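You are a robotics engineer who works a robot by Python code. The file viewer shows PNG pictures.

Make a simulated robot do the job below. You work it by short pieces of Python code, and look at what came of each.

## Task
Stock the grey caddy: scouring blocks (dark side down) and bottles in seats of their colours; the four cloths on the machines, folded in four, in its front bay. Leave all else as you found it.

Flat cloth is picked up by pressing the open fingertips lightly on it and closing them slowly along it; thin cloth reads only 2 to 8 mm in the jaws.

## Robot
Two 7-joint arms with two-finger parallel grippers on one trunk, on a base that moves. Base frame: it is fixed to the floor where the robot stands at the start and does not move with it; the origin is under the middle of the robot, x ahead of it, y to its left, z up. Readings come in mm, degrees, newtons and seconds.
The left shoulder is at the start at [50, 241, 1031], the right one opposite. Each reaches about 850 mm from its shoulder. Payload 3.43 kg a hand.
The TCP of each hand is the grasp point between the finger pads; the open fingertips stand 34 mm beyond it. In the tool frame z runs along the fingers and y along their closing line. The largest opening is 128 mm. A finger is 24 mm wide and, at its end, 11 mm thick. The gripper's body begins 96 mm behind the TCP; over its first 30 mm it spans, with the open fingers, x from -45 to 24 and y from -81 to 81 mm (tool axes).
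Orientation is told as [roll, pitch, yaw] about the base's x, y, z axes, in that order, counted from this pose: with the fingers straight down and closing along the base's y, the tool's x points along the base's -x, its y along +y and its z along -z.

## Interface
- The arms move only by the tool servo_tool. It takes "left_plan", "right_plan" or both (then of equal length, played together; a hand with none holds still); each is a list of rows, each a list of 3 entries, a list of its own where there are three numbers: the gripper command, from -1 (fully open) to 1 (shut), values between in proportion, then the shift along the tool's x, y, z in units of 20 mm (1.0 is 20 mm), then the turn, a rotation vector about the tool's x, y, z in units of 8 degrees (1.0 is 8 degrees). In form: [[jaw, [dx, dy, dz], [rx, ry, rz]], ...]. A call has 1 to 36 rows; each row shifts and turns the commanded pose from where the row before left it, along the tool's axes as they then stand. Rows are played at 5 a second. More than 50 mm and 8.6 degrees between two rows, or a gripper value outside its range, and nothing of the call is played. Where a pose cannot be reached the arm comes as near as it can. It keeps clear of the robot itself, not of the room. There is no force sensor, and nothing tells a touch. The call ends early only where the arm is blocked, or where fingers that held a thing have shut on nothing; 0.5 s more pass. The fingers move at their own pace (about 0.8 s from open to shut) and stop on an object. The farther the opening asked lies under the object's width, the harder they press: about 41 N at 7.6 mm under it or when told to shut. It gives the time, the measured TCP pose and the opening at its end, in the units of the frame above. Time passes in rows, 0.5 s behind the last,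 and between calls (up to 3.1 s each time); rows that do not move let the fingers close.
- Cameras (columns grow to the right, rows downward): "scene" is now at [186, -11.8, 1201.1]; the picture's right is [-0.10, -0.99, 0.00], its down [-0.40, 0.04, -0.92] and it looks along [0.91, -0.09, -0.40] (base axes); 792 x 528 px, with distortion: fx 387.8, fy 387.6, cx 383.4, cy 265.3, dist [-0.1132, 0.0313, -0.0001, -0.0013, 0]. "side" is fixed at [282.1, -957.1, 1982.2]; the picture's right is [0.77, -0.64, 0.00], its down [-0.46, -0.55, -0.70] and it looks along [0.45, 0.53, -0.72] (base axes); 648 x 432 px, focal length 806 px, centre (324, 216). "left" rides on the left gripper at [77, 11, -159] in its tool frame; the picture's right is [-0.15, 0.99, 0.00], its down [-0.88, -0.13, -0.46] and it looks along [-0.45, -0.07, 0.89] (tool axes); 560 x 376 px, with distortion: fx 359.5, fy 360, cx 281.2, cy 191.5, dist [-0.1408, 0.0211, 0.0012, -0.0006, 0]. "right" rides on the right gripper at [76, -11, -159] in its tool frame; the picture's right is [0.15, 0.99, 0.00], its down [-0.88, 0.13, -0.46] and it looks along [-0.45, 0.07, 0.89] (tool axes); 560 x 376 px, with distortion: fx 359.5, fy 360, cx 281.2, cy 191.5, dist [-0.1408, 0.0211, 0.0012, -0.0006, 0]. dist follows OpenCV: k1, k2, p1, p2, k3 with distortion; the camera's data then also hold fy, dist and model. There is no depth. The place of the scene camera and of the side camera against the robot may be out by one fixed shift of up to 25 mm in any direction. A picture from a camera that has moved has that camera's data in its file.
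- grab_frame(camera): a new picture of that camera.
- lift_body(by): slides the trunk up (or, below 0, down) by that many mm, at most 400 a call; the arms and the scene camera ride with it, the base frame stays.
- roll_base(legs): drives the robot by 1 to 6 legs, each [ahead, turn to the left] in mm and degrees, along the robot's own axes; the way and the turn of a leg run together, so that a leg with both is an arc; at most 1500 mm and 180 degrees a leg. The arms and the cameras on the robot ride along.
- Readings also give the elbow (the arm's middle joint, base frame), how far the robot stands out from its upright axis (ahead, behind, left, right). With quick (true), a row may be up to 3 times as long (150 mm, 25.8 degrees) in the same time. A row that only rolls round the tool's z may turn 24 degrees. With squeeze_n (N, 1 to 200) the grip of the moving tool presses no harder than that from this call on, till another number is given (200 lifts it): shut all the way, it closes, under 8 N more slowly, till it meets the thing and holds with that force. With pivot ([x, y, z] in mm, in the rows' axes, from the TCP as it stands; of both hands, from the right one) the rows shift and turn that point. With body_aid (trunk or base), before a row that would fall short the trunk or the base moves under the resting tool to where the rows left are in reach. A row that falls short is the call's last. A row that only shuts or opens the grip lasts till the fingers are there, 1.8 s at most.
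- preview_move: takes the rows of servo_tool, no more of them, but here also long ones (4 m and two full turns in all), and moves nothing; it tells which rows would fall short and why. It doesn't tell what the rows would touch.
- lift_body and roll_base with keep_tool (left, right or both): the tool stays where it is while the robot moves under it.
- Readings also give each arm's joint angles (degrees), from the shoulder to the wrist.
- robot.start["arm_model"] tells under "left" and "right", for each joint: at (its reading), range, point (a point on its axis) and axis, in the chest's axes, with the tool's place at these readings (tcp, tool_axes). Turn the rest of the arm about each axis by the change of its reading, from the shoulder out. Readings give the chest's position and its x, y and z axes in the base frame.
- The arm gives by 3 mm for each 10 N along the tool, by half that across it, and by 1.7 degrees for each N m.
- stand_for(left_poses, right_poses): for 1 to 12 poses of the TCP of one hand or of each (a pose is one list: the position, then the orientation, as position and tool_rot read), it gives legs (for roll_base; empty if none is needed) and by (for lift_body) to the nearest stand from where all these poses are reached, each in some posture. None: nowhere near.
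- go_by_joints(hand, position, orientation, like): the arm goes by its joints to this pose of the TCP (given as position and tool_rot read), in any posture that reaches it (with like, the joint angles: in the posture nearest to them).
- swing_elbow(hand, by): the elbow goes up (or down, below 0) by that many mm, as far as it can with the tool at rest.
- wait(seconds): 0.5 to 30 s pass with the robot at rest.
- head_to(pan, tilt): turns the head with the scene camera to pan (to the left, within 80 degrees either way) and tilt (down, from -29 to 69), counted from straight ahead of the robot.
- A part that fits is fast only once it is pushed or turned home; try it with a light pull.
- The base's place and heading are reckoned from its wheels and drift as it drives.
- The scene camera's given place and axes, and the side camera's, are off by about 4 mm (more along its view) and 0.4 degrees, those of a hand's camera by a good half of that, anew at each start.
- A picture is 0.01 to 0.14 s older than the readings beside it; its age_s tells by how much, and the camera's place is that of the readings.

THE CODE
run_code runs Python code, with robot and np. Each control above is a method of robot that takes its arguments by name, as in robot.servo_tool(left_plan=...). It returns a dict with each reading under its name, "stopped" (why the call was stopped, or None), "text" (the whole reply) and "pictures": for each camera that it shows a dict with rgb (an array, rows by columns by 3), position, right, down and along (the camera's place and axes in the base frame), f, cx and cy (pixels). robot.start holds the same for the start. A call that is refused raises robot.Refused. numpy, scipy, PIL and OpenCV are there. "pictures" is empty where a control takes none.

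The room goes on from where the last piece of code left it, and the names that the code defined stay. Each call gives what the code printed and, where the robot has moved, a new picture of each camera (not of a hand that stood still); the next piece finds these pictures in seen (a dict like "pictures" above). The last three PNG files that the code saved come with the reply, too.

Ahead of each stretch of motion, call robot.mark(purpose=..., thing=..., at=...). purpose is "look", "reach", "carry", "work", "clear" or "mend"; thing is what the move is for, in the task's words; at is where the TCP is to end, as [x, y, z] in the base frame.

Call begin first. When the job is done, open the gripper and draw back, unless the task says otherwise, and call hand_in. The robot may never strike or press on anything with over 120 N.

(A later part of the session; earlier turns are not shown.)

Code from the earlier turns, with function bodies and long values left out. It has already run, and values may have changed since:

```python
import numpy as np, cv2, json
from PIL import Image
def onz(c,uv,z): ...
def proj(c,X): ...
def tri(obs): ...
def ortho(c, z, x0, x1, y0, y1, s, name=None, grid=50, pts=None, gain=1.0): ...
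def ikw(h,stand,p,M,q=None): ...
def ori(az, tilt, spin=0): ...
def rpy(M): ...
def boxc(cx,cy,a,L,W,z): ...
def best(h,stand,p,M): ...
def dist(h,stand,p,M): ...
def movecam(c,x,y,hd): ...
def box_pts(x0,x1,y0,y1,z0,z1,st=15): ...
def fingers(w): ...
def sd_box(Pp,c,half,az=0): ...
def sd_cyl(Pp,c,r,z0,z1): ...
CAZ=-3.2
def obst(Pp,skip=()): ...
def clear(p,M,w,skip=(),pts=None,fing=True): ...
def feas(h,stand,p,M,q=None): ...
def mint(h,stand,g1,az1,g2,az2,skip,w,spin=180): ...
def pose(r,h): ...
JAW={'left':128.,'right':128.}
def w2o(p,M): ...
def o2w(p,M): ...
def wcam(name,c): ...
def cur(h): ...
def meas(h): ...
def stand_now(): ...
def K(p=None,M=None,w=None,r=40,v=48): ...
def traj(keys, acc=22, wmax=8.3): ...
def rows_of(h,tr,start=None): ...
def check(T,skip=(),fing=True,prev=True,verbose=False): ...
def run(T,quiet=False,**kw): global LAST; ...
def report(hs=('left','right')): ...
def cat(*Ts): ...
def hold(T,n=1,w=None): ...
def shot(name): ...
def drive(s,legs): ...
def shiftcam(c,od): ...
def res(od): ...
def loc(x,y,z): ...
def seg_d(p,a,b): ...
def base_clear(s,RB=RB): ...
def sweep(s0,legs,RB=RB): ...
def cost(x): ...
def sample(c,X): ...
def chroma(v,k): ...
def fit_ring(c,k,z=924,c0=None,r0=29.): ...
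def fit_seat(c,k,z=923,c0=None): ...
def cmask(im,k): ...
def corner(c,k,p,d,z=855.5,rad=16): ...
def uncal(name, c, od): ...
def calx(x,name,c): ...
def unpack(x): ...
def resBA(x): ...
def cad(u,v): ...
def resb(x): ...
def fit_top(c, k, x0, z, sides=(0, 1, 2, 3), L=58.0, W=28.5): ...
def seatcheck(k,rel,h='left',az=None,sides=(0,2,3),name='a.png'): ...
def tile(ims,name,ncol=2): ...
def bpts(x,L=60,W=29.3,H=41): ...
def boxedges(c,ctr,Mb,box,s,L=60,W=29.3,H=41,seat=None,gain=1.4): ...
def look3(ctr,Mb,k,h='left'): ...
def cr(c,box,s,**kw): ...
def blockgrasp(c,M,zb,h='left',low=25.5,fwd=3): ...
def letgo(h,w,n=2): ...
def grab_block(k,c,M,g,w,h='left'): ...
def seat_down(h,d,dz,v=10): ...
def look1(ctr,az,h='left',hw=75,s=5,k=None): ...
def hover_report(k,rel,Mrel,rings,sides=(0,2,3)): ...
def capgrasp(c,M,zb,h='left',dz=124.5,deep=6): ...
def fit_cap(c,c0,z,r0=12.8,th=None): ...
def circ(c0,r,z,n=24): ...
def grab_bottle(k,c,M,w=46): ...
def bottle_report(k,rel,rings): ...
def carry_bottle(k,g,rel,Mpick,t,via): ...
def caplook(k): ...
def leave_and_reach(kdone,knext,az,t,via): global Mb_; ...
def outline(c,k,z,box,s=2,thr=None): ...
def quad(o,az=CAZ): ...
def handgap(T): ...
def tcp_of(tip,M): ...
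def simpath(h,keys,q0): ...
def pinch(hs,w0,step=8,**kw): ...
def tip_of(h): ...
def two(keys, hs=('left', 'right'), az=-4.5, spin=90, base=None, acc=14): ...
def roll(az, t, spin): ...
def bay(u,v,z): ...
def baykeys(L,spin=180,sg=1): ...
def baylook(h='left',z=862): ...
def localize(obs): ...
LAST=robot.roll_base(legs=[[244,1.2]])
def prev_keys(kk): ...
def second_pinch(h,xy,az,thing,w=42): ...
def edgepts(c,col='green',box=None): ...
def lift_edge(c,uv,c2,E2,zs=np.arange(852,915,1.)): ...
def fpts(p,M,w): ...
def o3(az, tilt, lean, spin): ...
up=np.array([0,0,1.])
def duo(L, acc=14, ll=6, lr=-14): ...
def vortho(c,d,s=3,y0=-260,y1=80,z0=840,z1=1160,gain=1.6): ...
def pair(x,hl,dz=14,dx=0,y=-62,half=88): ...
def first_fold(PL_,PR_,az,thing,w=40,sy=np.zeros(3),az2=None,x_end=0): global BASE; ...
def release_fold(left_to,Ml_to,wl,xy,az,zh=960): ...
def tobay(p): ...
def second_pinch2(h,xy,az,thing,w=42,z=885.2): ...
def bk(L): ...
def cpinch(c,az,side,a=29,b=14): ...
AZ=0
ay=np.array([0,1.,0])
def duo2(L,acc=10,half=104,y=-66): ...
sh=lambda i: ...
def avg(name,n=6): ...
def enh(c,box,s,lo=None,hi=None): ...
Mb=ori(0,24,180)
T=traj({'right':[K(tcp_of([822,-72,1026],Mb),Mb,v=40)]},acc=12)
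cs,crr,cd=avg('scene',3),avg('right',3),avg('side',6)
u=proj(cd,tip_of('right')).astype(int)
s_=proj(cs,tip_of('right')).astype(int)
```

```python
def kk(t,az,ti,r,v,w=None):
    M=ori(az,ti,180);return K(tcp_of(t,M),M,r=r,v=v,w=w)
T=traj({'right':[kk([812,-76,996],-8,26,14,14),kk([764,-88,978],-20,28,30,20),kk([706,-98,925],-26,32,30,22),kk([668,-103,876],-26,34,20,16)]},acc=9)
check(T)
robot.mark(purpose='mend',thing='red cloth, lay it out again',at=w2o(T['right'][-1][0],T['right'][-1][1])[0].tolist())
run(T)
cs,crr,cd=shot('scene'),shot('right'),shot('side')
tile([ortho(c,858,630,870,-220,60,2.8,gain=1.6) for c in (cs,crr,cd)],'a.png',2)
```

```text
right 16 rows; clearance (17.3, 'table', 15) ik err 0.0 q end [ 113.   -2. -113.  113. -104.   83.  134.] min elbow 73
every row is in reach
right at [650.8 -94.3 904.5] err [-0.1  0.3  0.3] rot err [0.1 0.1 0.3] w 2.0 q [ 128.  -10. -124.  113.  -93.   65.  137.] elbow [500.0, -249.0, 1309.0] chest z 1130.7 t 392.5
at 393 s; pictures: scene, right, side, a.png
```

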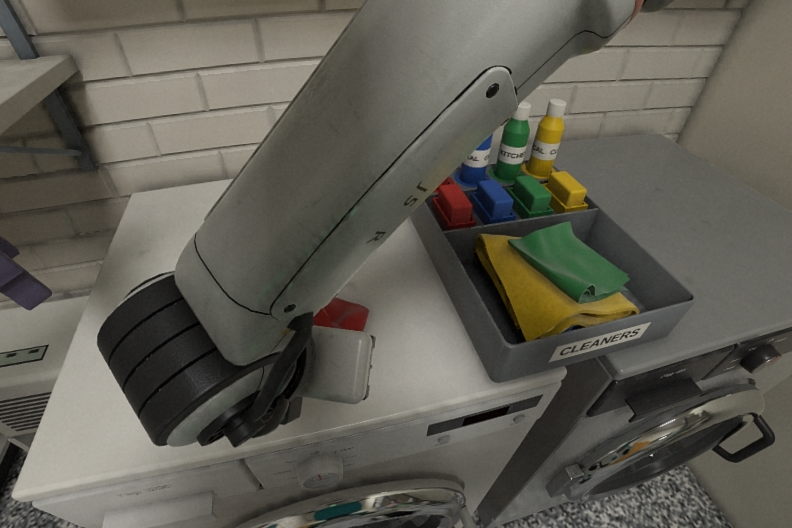

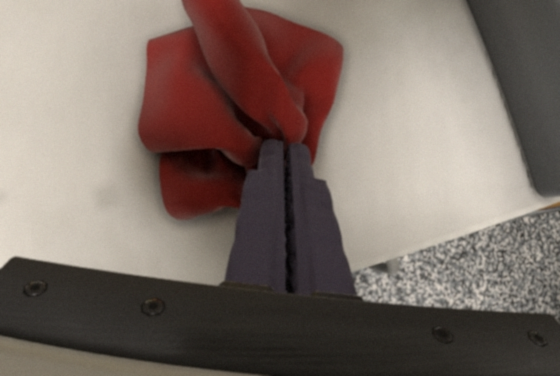

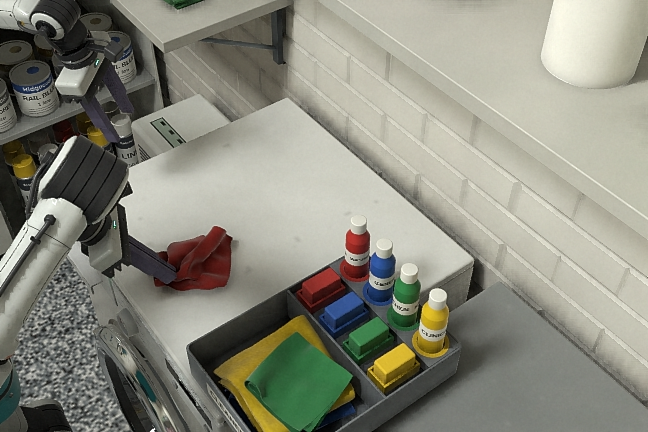

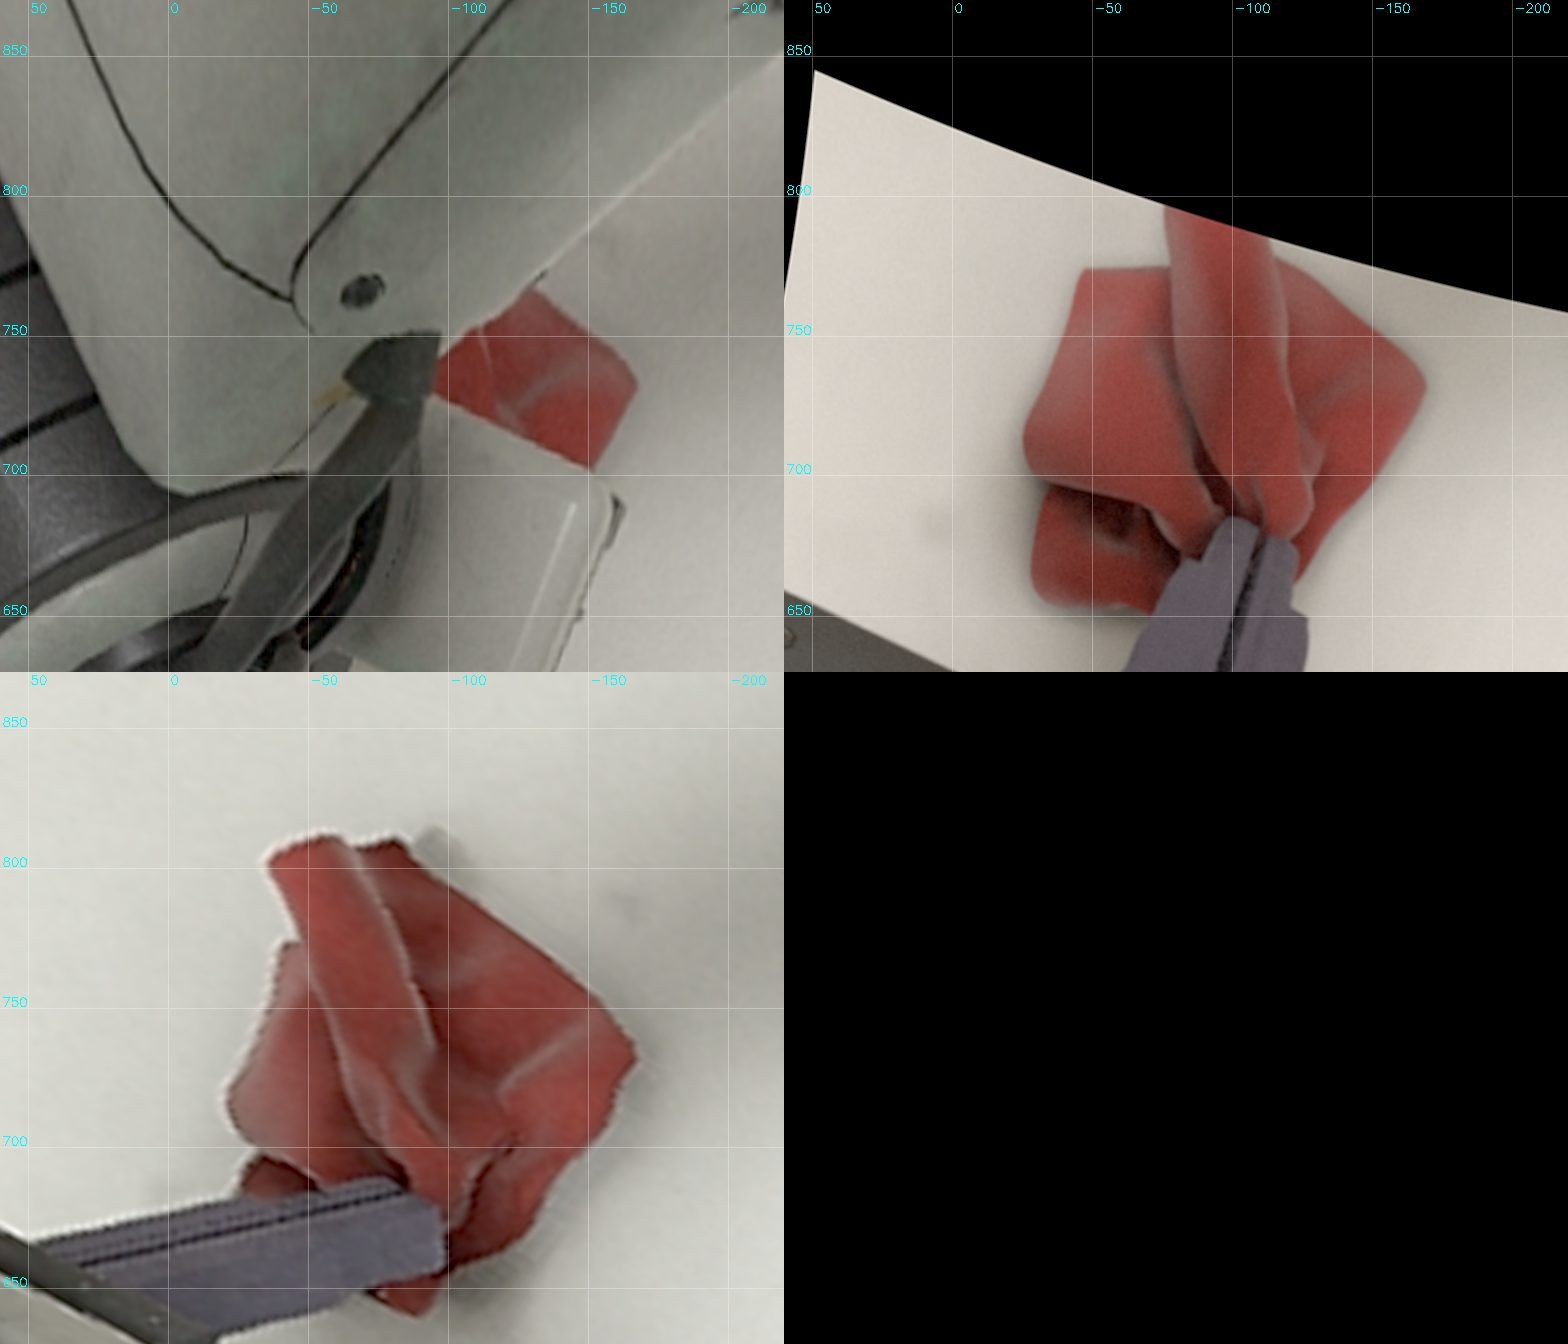

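```python
p0,M0=cur('right')
T=letgo('right',26,3);JAW0=JAW['right'];JAW['right']=26
Mr=ori(4,0,180)
T2=traj({'right':[K(p0-20*M0[:,2]+[0,0,44],M0,w=30,r=30,v=28),K([770,-96,985],Mr,w=48,v=40)]},acc=16);JAW['right']=JAW0
T=cat(T,T2);check(T)
robot.mark(purpose='mend',thing='red cloth, end of its fold',at=w2o(np.array([770,-96,900.]),Mr)[0].tolist())
run(T)
cs,crr,cd,cl=avg('scene',3),avg('right',3),avg('side',4),shot('left')
tile([cr(cs,(215,270,385,410),5.4,gain=1.8),cr(crr,(130,70,410,300),3.3,gain=1.6),cr(cd,(140,210,250,305),8,gain=1.7)],'a.png',2)
tile([ortho(c,858,620,850,-200,30,3.2,gain=1.6) for c in (cs,crr,cd)],'b.png',3)
```

```text
right 14 rows; clearance (17.3, 'table', 0) ik err 0.0 q end [ 106.    1. -100.   60.  -71.   90.   46.] min elbow 60
every row is in reach
right at [769.6 -94.9 985. ] err [-0.4  1.1  0. ] rot err [0.1 0.  0.1] w 47.0 q [ 111.    0. -108.   60.  -63.   86.   44.] elbow [540.0, -303.9, 1235.0] chest z 1130.7 t 396.2
at 396 s; pictures: scene, right, side, a.png
```

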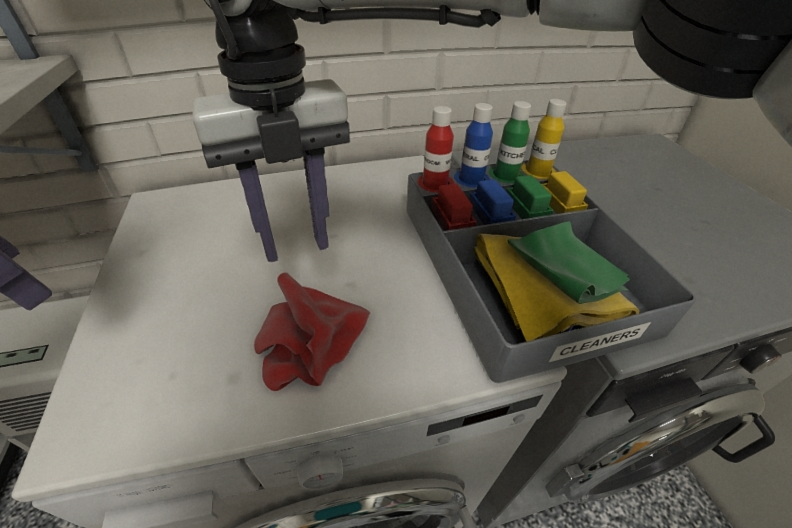

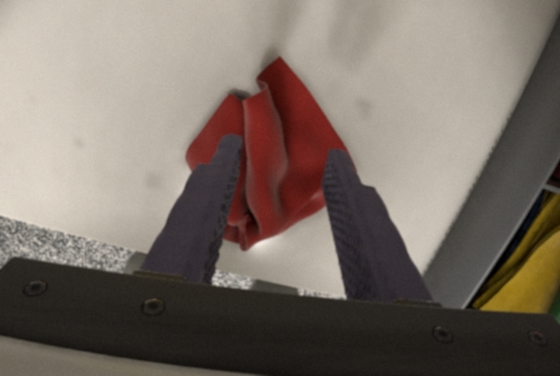

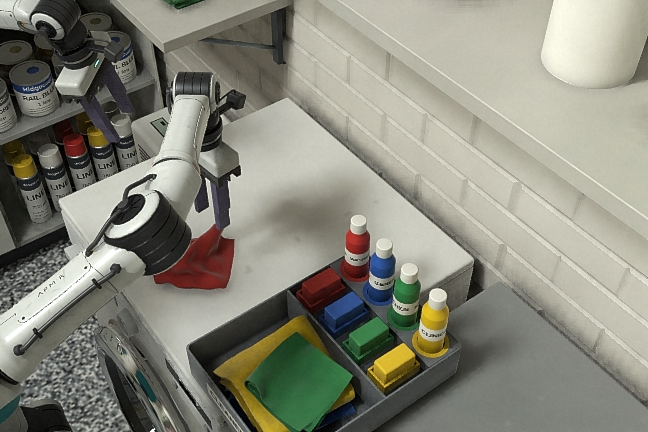

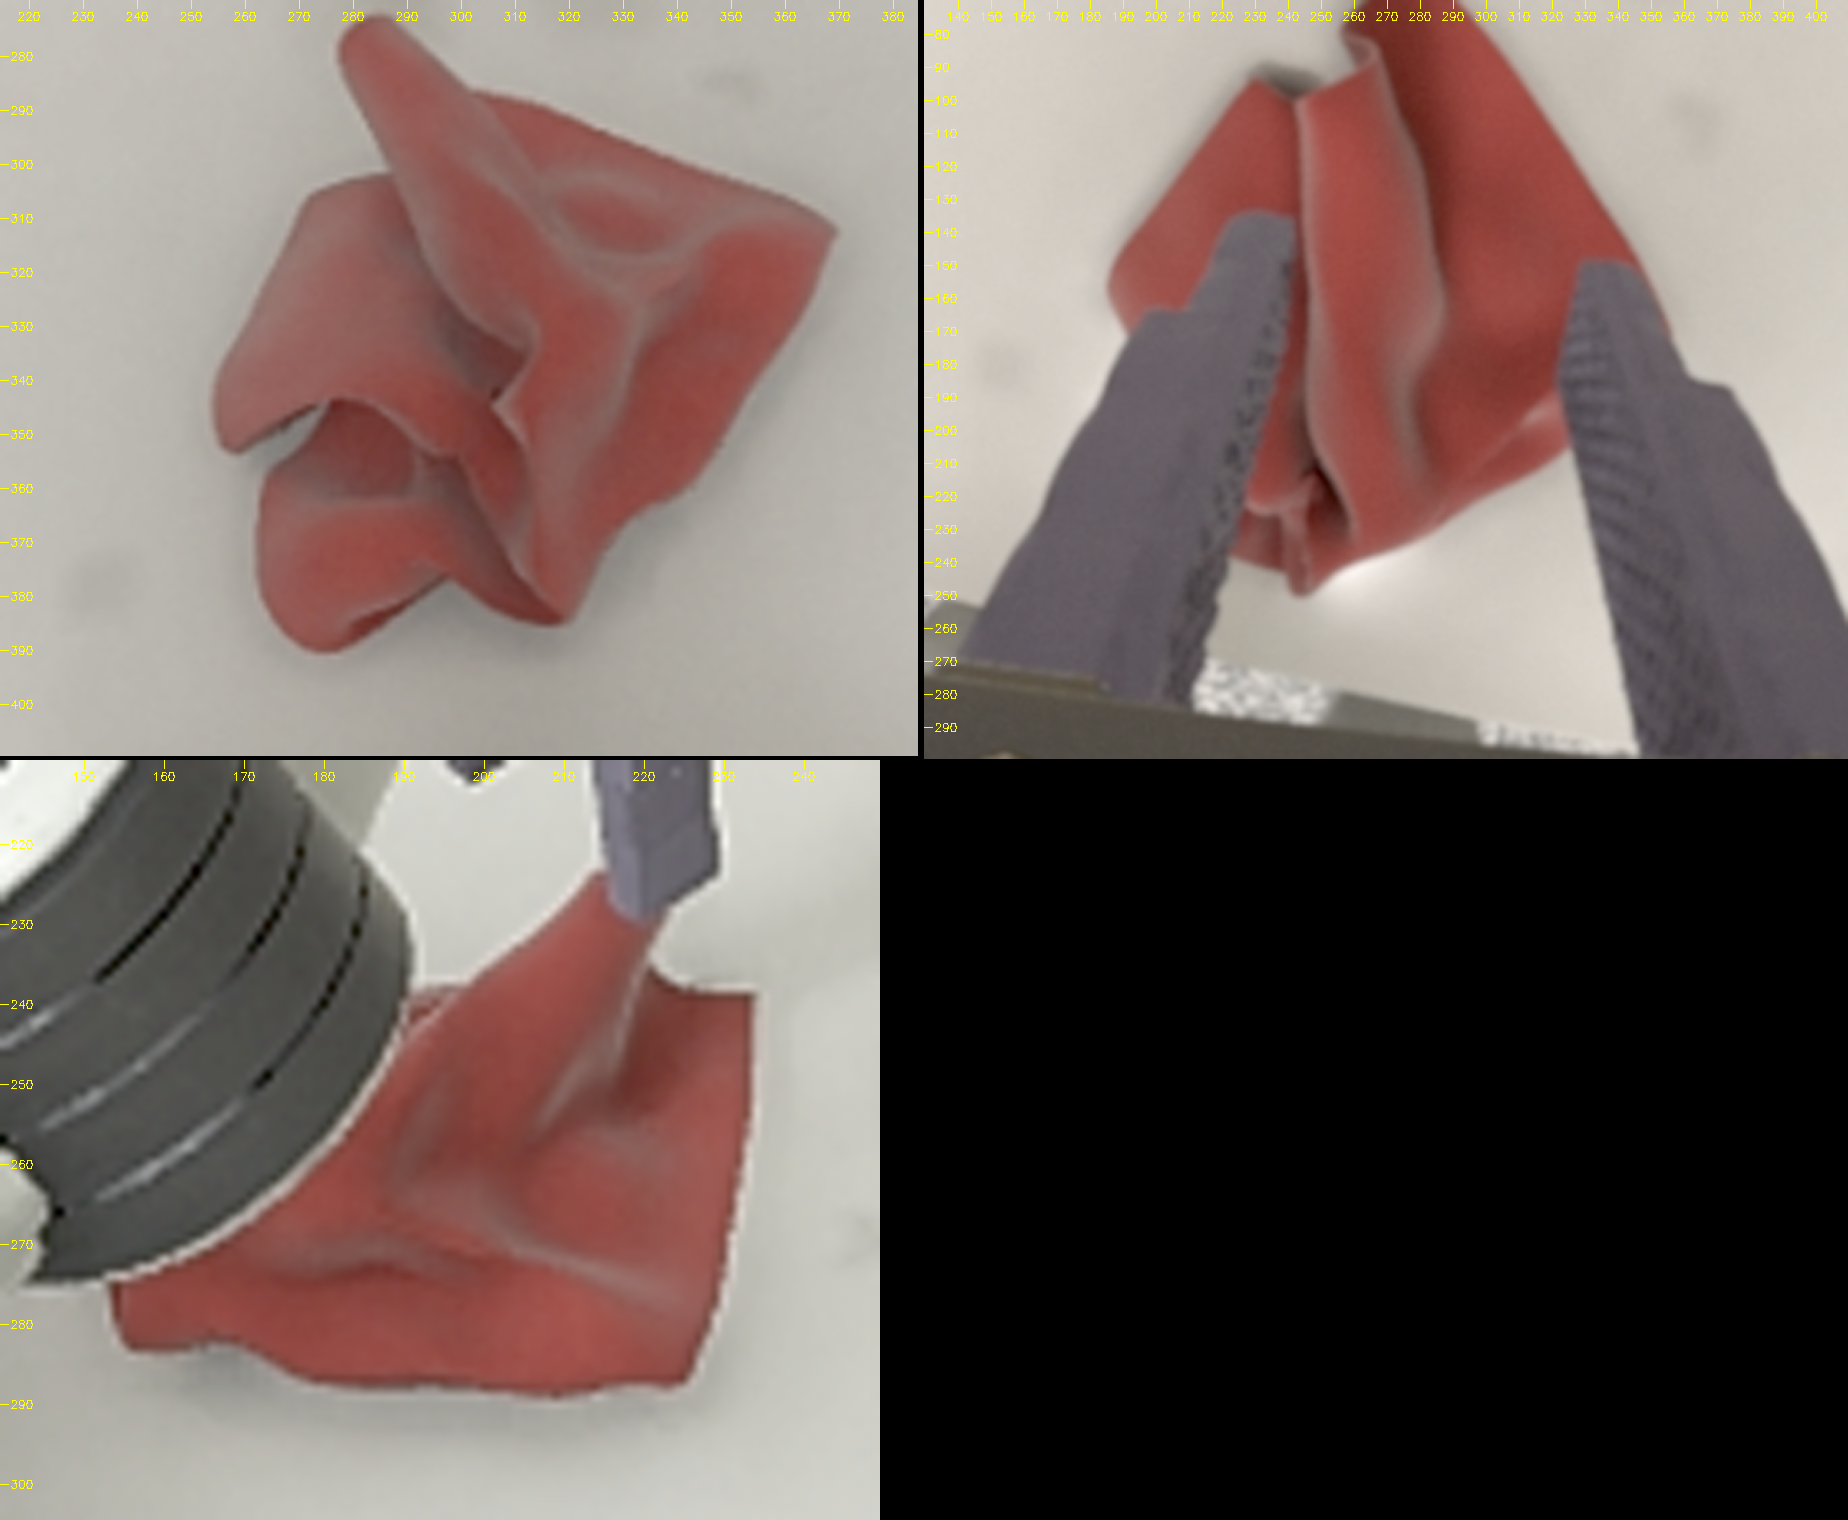

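```python
cs=avg('scene');cd=avg('side');cR=avg('right');cL=avg('left')
print(cur('right'),cur('left'),AZ,CAZ,ay,up)
tile([cr(cs,(200,200,400,340),4,gain=1.3),cr(cd,(150,170,310,290),5,gain=1.3)],'a.png',2)
Image.fromarray(np.vstack([cv2.resize(cR['rgb'],None,fx=2,fy=2,interpolation=cv2.INTER_CUBIC),cv2.resize(cL['rgb'],None,fx=2,fy=2,interpolation=cv2.INTER_CUBIC)])).save('b.png')
```

```text
(array([770., -96., 985.]), array([[ 1. ,  0.1,  0. ],
       [ 0.1, -1. ,  0. ],
       [ 0. ,  0. , -1. ]])) (array([ 742.,  170., 1030.]), array([[ 0.6, -0.8,  0.2],
       [-0.8, -0.6, -0. ],
       [ 0.1, -0.2, -1. ]])) 0 -3.2 [0. 1. 0.] [0. 0. 1.]
at 396 s; pictures: a.png, b.png
```

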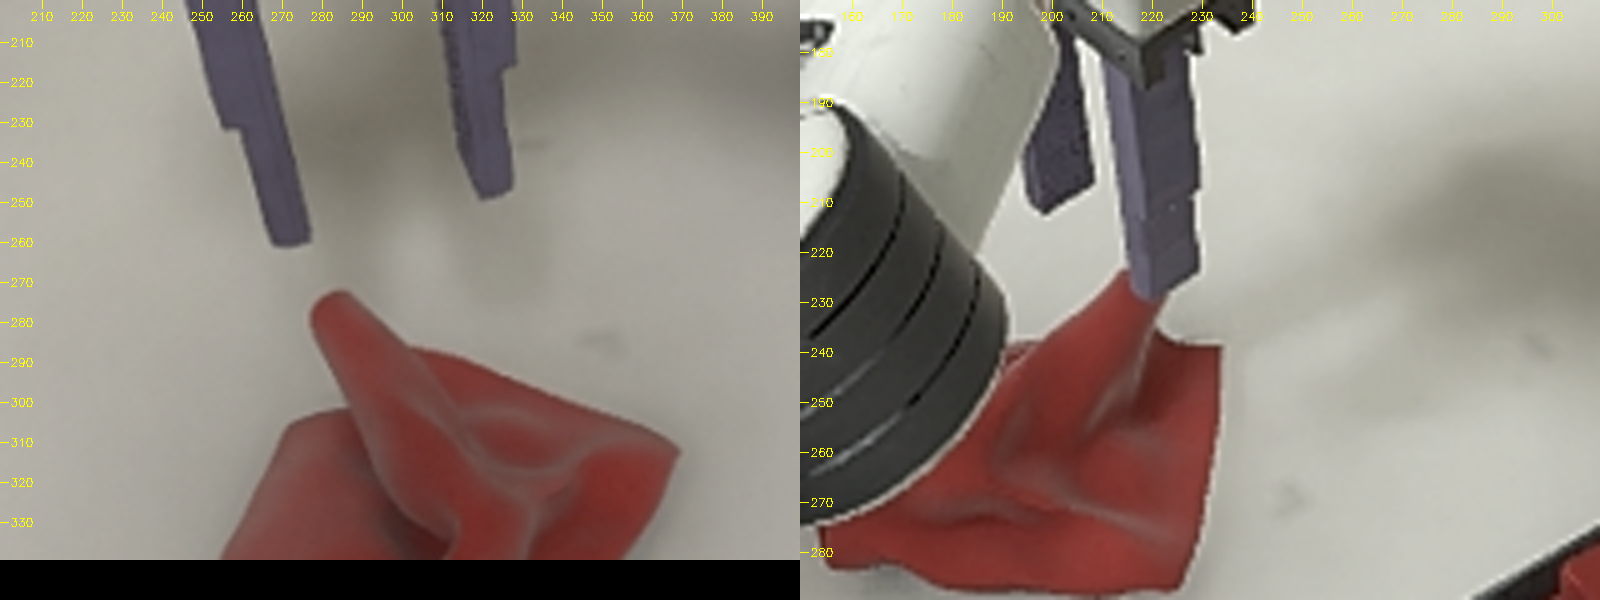

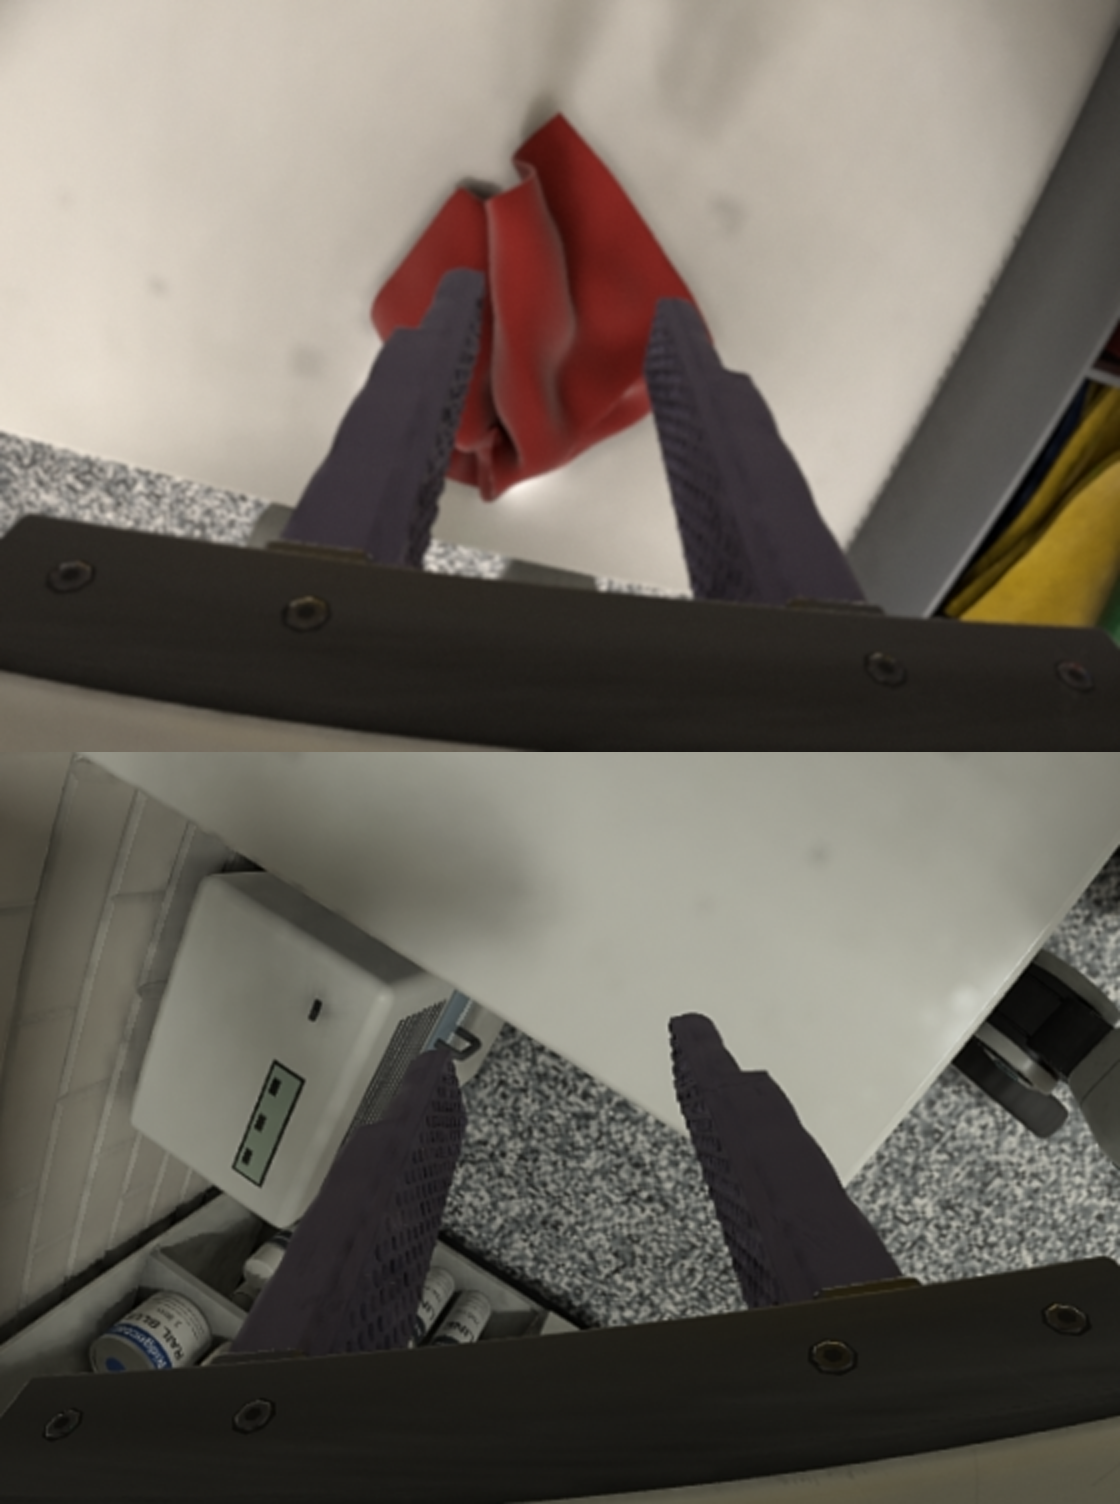

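```python
tile([cr(cs,(220,255,400,415),5,gain=1.4),cr(cR,(175,45,370,260),4,gain=1.8)],'a.png',2)
tile([ortho(cs,858,600,860,-220,30,3,gain=1.4),ortho(cR,858,600,860,-220,30,3,gain=1.8),ortho(cd,858,600,860,-220,30,3,gain=1.4)],'b.png',3)
Image.fromarray(cs['rgb']).resize((1584,1056),Image.BICUBIC).save('c.png')
```

```text
at 396 s; pictures: a.png, c.png
```

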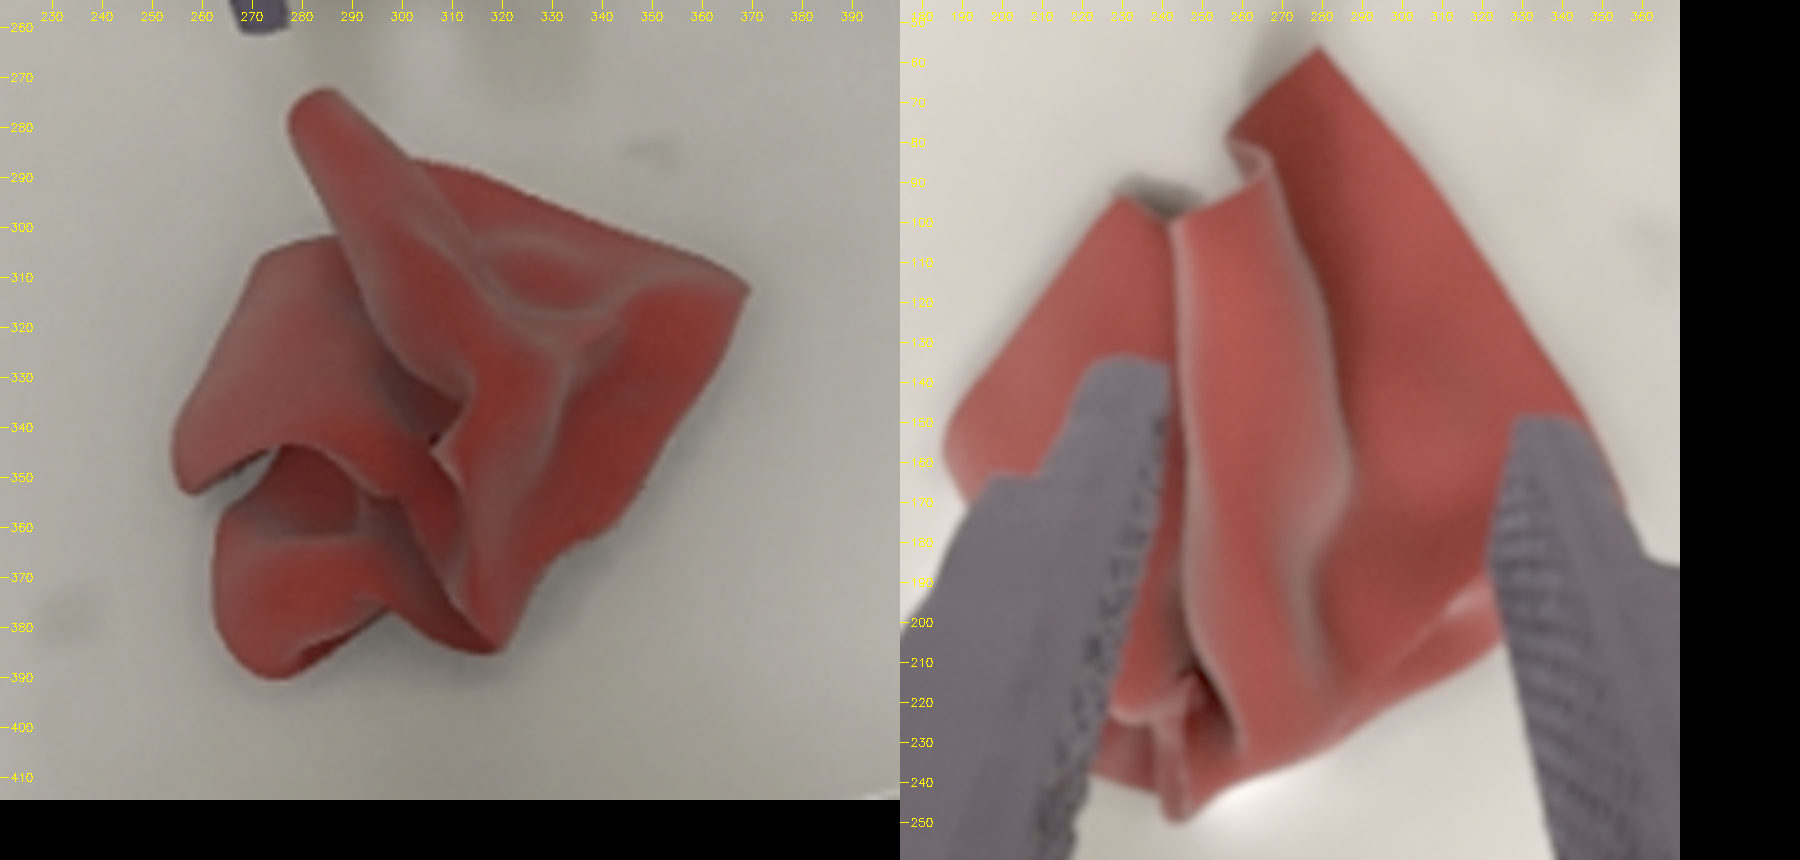

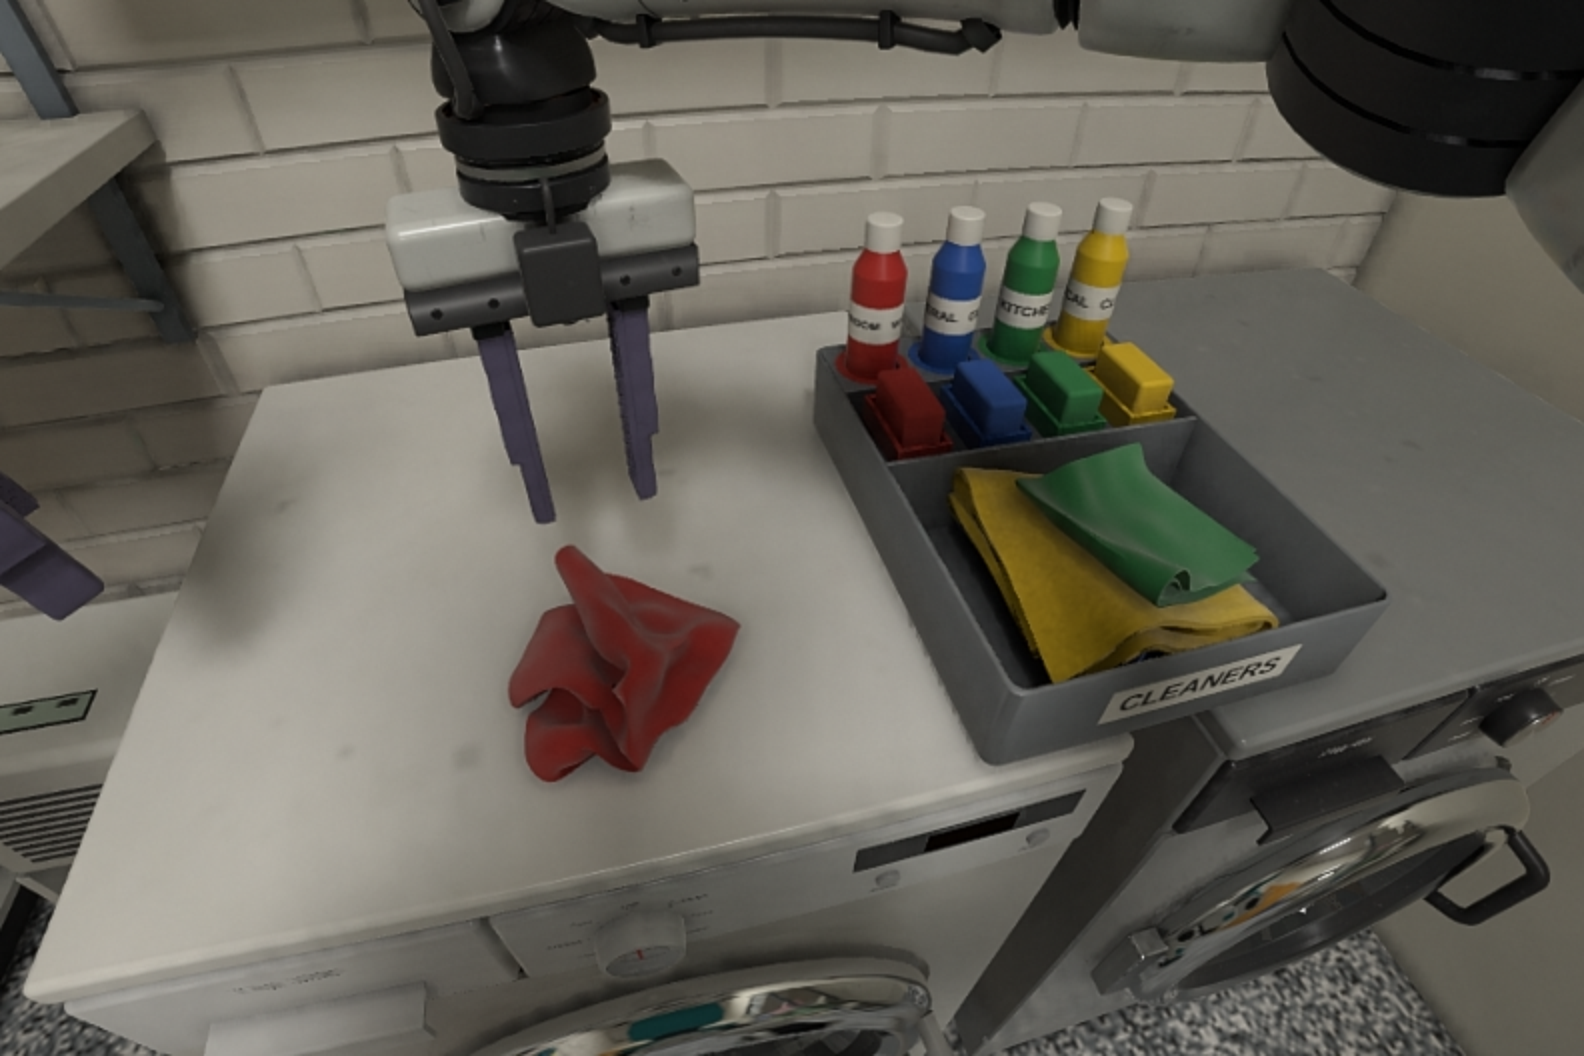

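View /workdir/runs/start0/b.png

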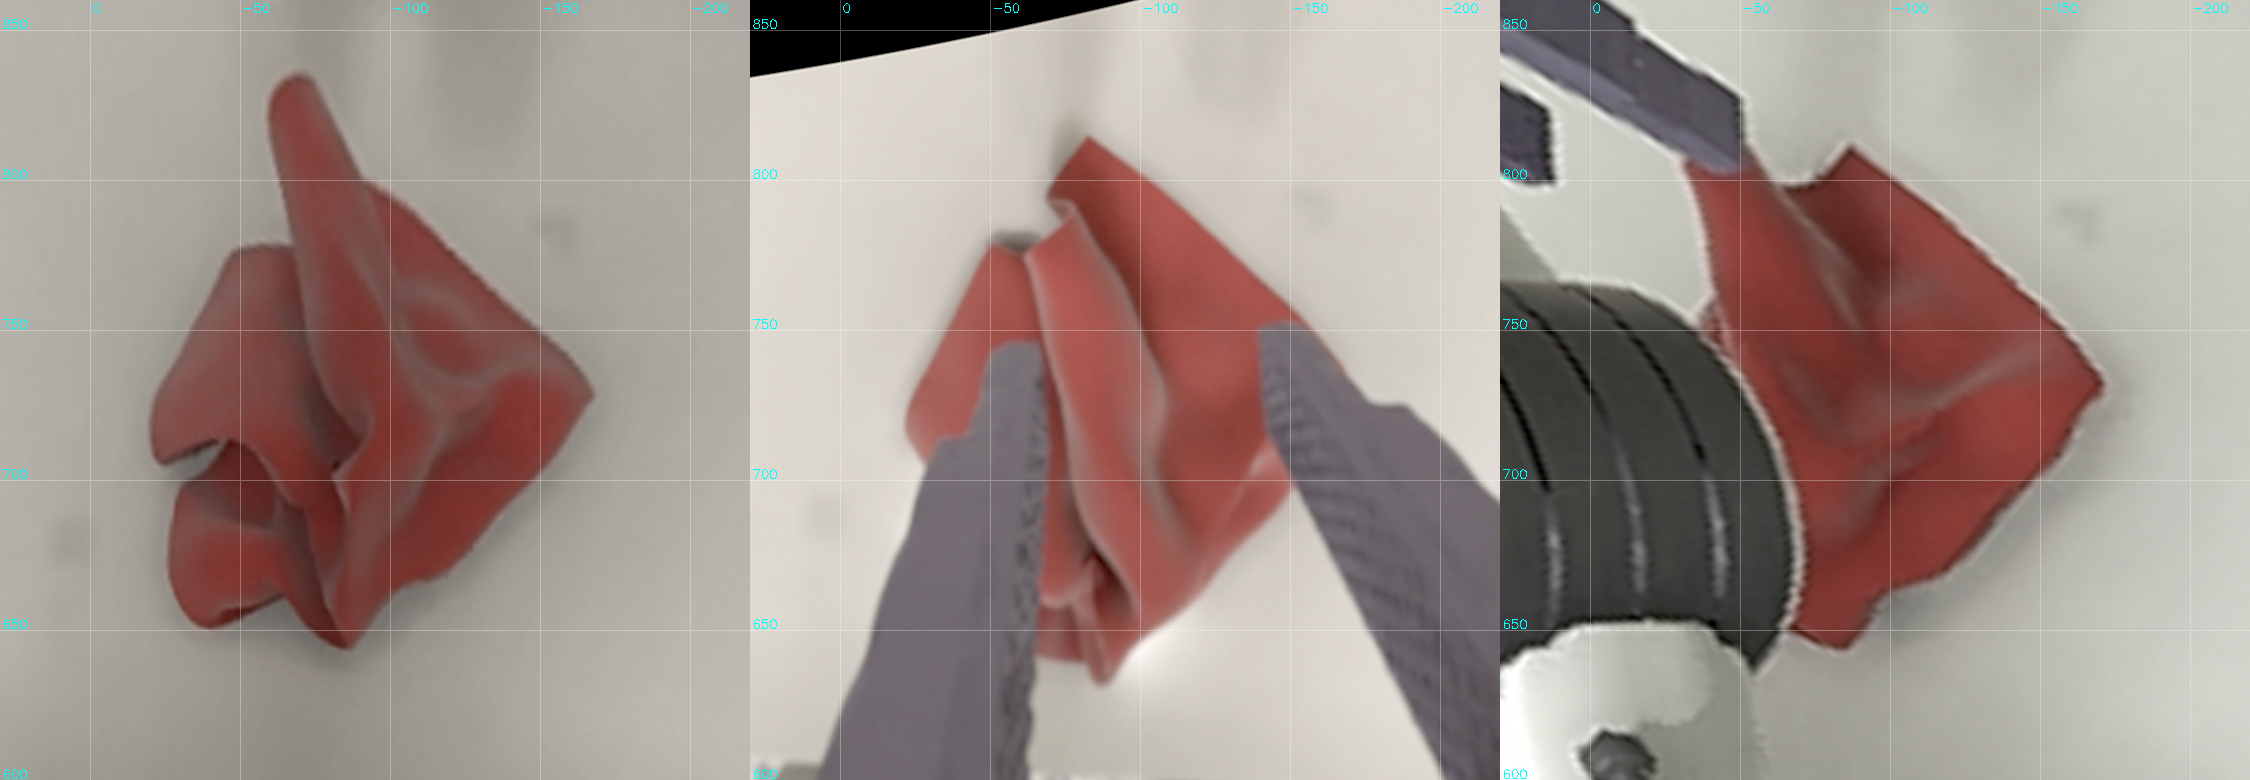

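```python
for a,b in [((278,278),(243,100)),((286,272),(266,86)),((272,306),(230,93)),((254,346),(185,155)),((369,312),(355,172)),((308,345),(246,190)),((320,384),(262,232))]:
    print(a,b,tri([(cs,a),(cR,b)]))
print(onz(cR,(279,56),854),onz(cR,(256,79),854),proj(cs,onz(cR,(279,56),854)),proj(cd,onz(cR,(279,56),854)))
for z in (854,865,875,885,895):print(z,onz(cR,(279,56),z),proj(cs,onz(cR,(279,56),z)),proj(cd,onz(cR,(279,56),z)))
print(cs['position'],cR['position'],cd['position'])
```

```text
(278, 278) (243, 100) (array([784.8, -64. , 896.7]), [array([ 0.1, -0. ]), array([-0.2, -0. ])])
(286, 272) (266, 86) (array([796.8, -76.2, 893. ]), [array([ 1. , -0.2]), array([-2. , -0.4])])
(272, 306) (230, 93) (array([778. , -49. , 855.2]), [array([ 1.2, -0.2]), array([-1.9, -0.3])])
(254, 346) (185, 155) (array([718.1, -20.6, 857. ]), [array([ 0.6, -0.1]), array([-0.8, -0.1])])
(369, 312) (355, 172) (array([ 733.1, -168.9,  852.7]), [array([ 0.3, -0.2]), array([-0.6, -0.1])])
(308, 345) (246, 190) (array([698.5, -80.9, 860.6]), [array([-2. ,  0.5]), array([2.7, 0.5])])
(320, 384) (262, 232) (array([650.5, -94.5, 849.2]), [array([ 6.2, -2.1]), array([-7.4, -1.1])])
[814.2 -82.6 854. ] [793.1 -68.7 854. ] [294.7 282.5] [233.9 238.2]
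854 [814.2 -82.6 854. ] [294.7 282.5] [233.9 238.2]
865 [815.4 -82.4 865. ] [293.2 276.4] [233.9 233.8]
875 [816.4 -82.2 875. ] [291.9 270.8] [233.9 229.8]
885 [817.5 -82.1 885. ] [290.5 265. ] [233.9 225.8]
895 [818.5 -81.9 895. ] [289.1 259.1] [233.9 221.8]
[ 415.7  -88.2 1244.3] [ 844.6  -78.1 1142.3] [ 283.8 -962.3 1966.5]
at 396 s; pictures: none, as the robot has not moved
```

```python
M1=ori(20,0,180)
T=traj({'right':[K([782,-75,950],M1,w=46,r=20,v=24),K([783,-73,908],M1,w=46,v=16)]},acc=12)
check(T)
st=stand_now()
for p in ([700,-110,1190],[680,-110,1200],[720,-110,1190]):print(feas('right',st,np.array(p,float),ori(0,0,90),np.array(LAST['right_joint angles']))[:2])
robot.mark(purpose='mend',thing='red cloth, middle of its edge',at=w2o(np.array([783,-73,908.]),M1)[0].tolist())
run(T)
c=avg('right',3);c2=avg('scene',3)
tile([cr(c2,(220,225,400,385),4,gain=1.4),cr(c,(150,40,420,280),3,gain=1.8)],'a.png',2)
```

```text
right 8 rows; clearance (22.0, 'table', 7) ik err 0.0 q end [  99.   -4. -104.   54.  -74.   83.   29.] min elbow 54
every row is in reach
(np.True_, array([ 136.1,    1.4, -110. ,   56.9,  -42.3,  101.9,  135.2]))
(np.True_, array([ 138.9,    3.2, -109.7,   61.2,  -40.3,  101.7,  137.4]))
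(np.True_, array([ 133.5,   -1.7, -110.1,   49.3,  -44.1,  104.2,  131.8]))
right at [783.1 -72.2 908.6] err [0.1 0.8 0.6] rot err [-0.1 -0.   0. ] w 47.0 q [ 102.   -5. -110.   54.  -68.   81.   28.] elbow [554.0, -277.0, 1186.0] chest z 1130.7 t 398.2
at 398 s; pictures: scene, right, side, a.png
```

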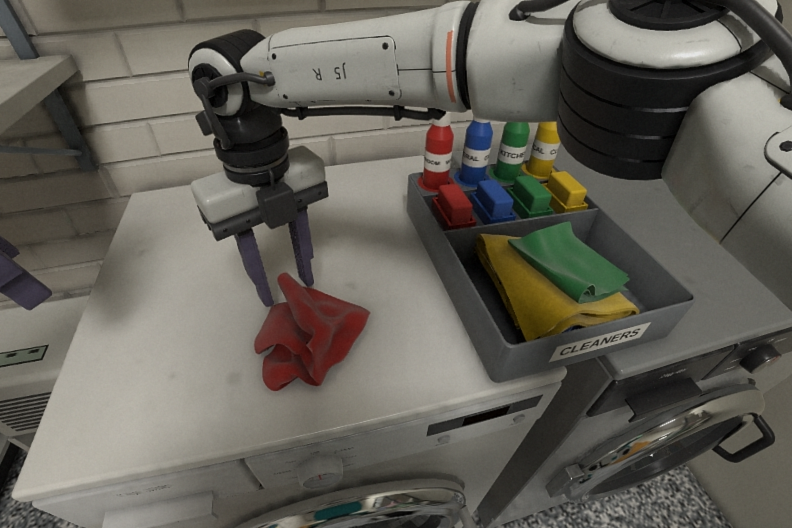

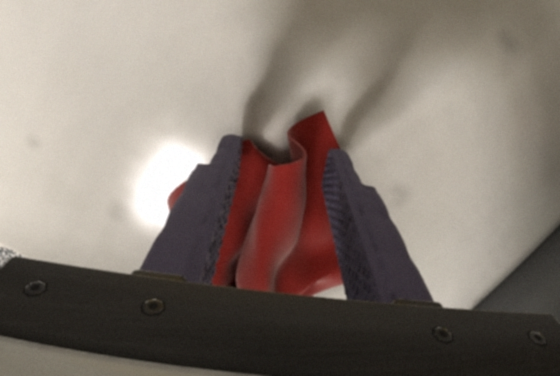

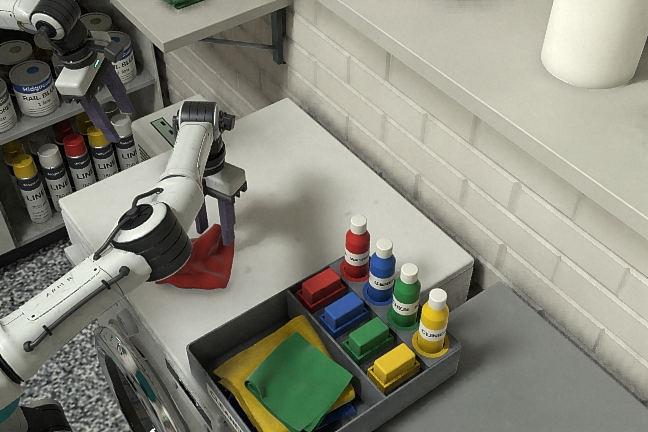

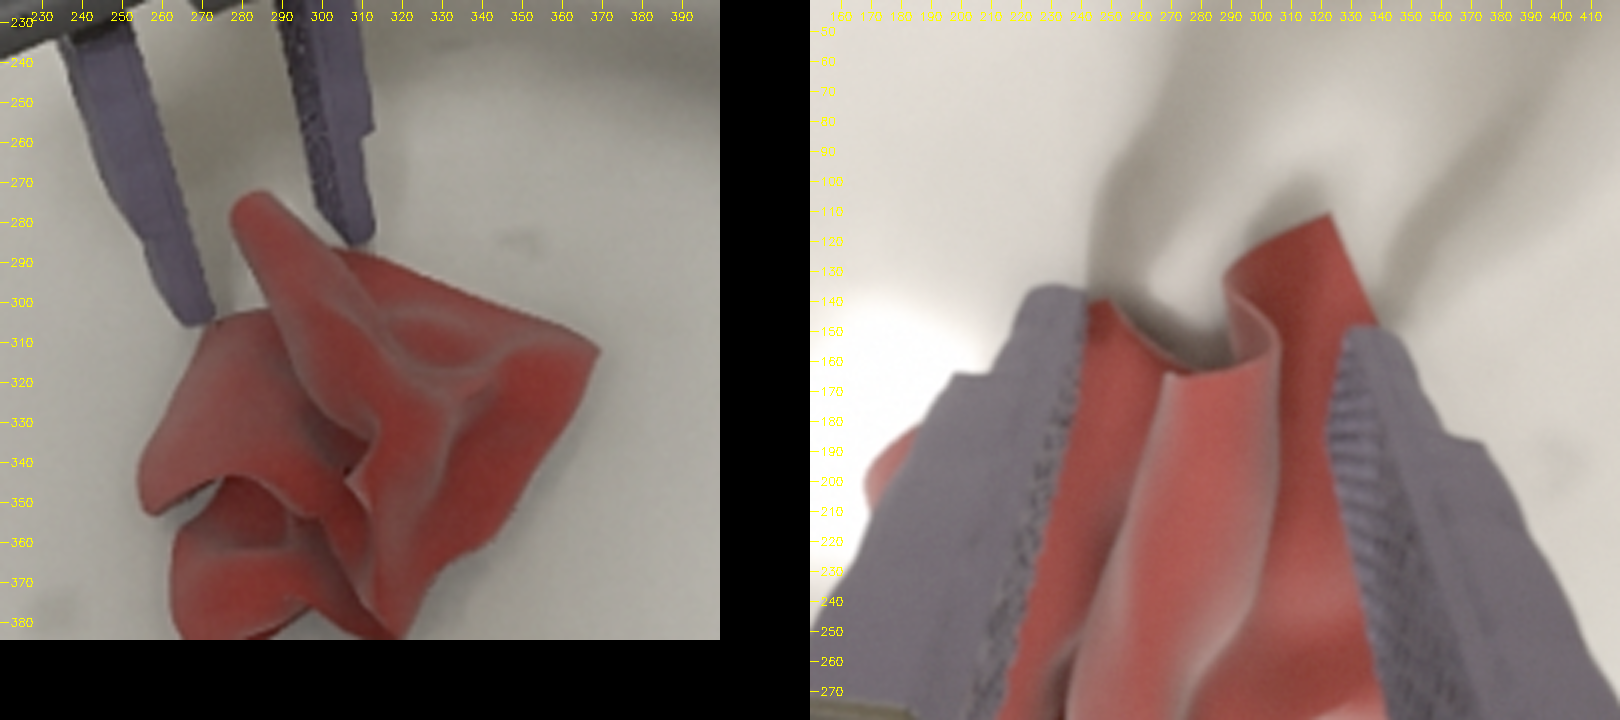

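```python
M2=ori(0,0,90)
robot.mark(purpose='mend',thing='red cloth, lift to shake out its corners',at=w2o(np.array([700,-110,1180.]),M2)[0].tolist())
pinch(('right',),46,step=9,squeeze_n=35)
print(LAST['right_gripper_width'])
if 1.2<LAST['right_gripper_width']<8:
    T=traj({'right':[K([765,-78,990],ori(15,0,175),r=60,v=36),K([700,-110,1180],M2,v=40)]},acc=10)
    check(T);run(T)
    cs=avg('scene',4);cd=avg('side',4);cR=avg('right',4)
    tile([cr(cs,(200,40,480,360),3,gain=1.4),cr(cd,(90,40,310,290),4,gain=1.4)],'a.png',2)
```

```text
right at [783.2 -72.2 908.4] err [0.2 0.8 0.4] rot err [-0.1 -0.   0. ] w 2.5 q [ 102.   -5. -110.   54.  -68.   81.   28.] elbow [554.0, -277.0, 1186.0] chest z 1130.7 t 400.1
2.5
right 20 rows; clearance (30.5, 'table', 0) ik err 0.0 q end [ 134.    3. -107.   59.  -46.  102.  137.] min elbow 55
every row is in reach
right at [ 700.1 -108.9 1180.7] err [0.1 1.1 0.7] rot err [-0.2  0.1  0. ] w 2.5 q [ 137.    1. -113.   59.  -40.   99.  135.] elbow [465.0, -301.0, 1353.0] chest z 1131.3 t 404.5
at 405 s; pictures: scene, right, side, a.png
```

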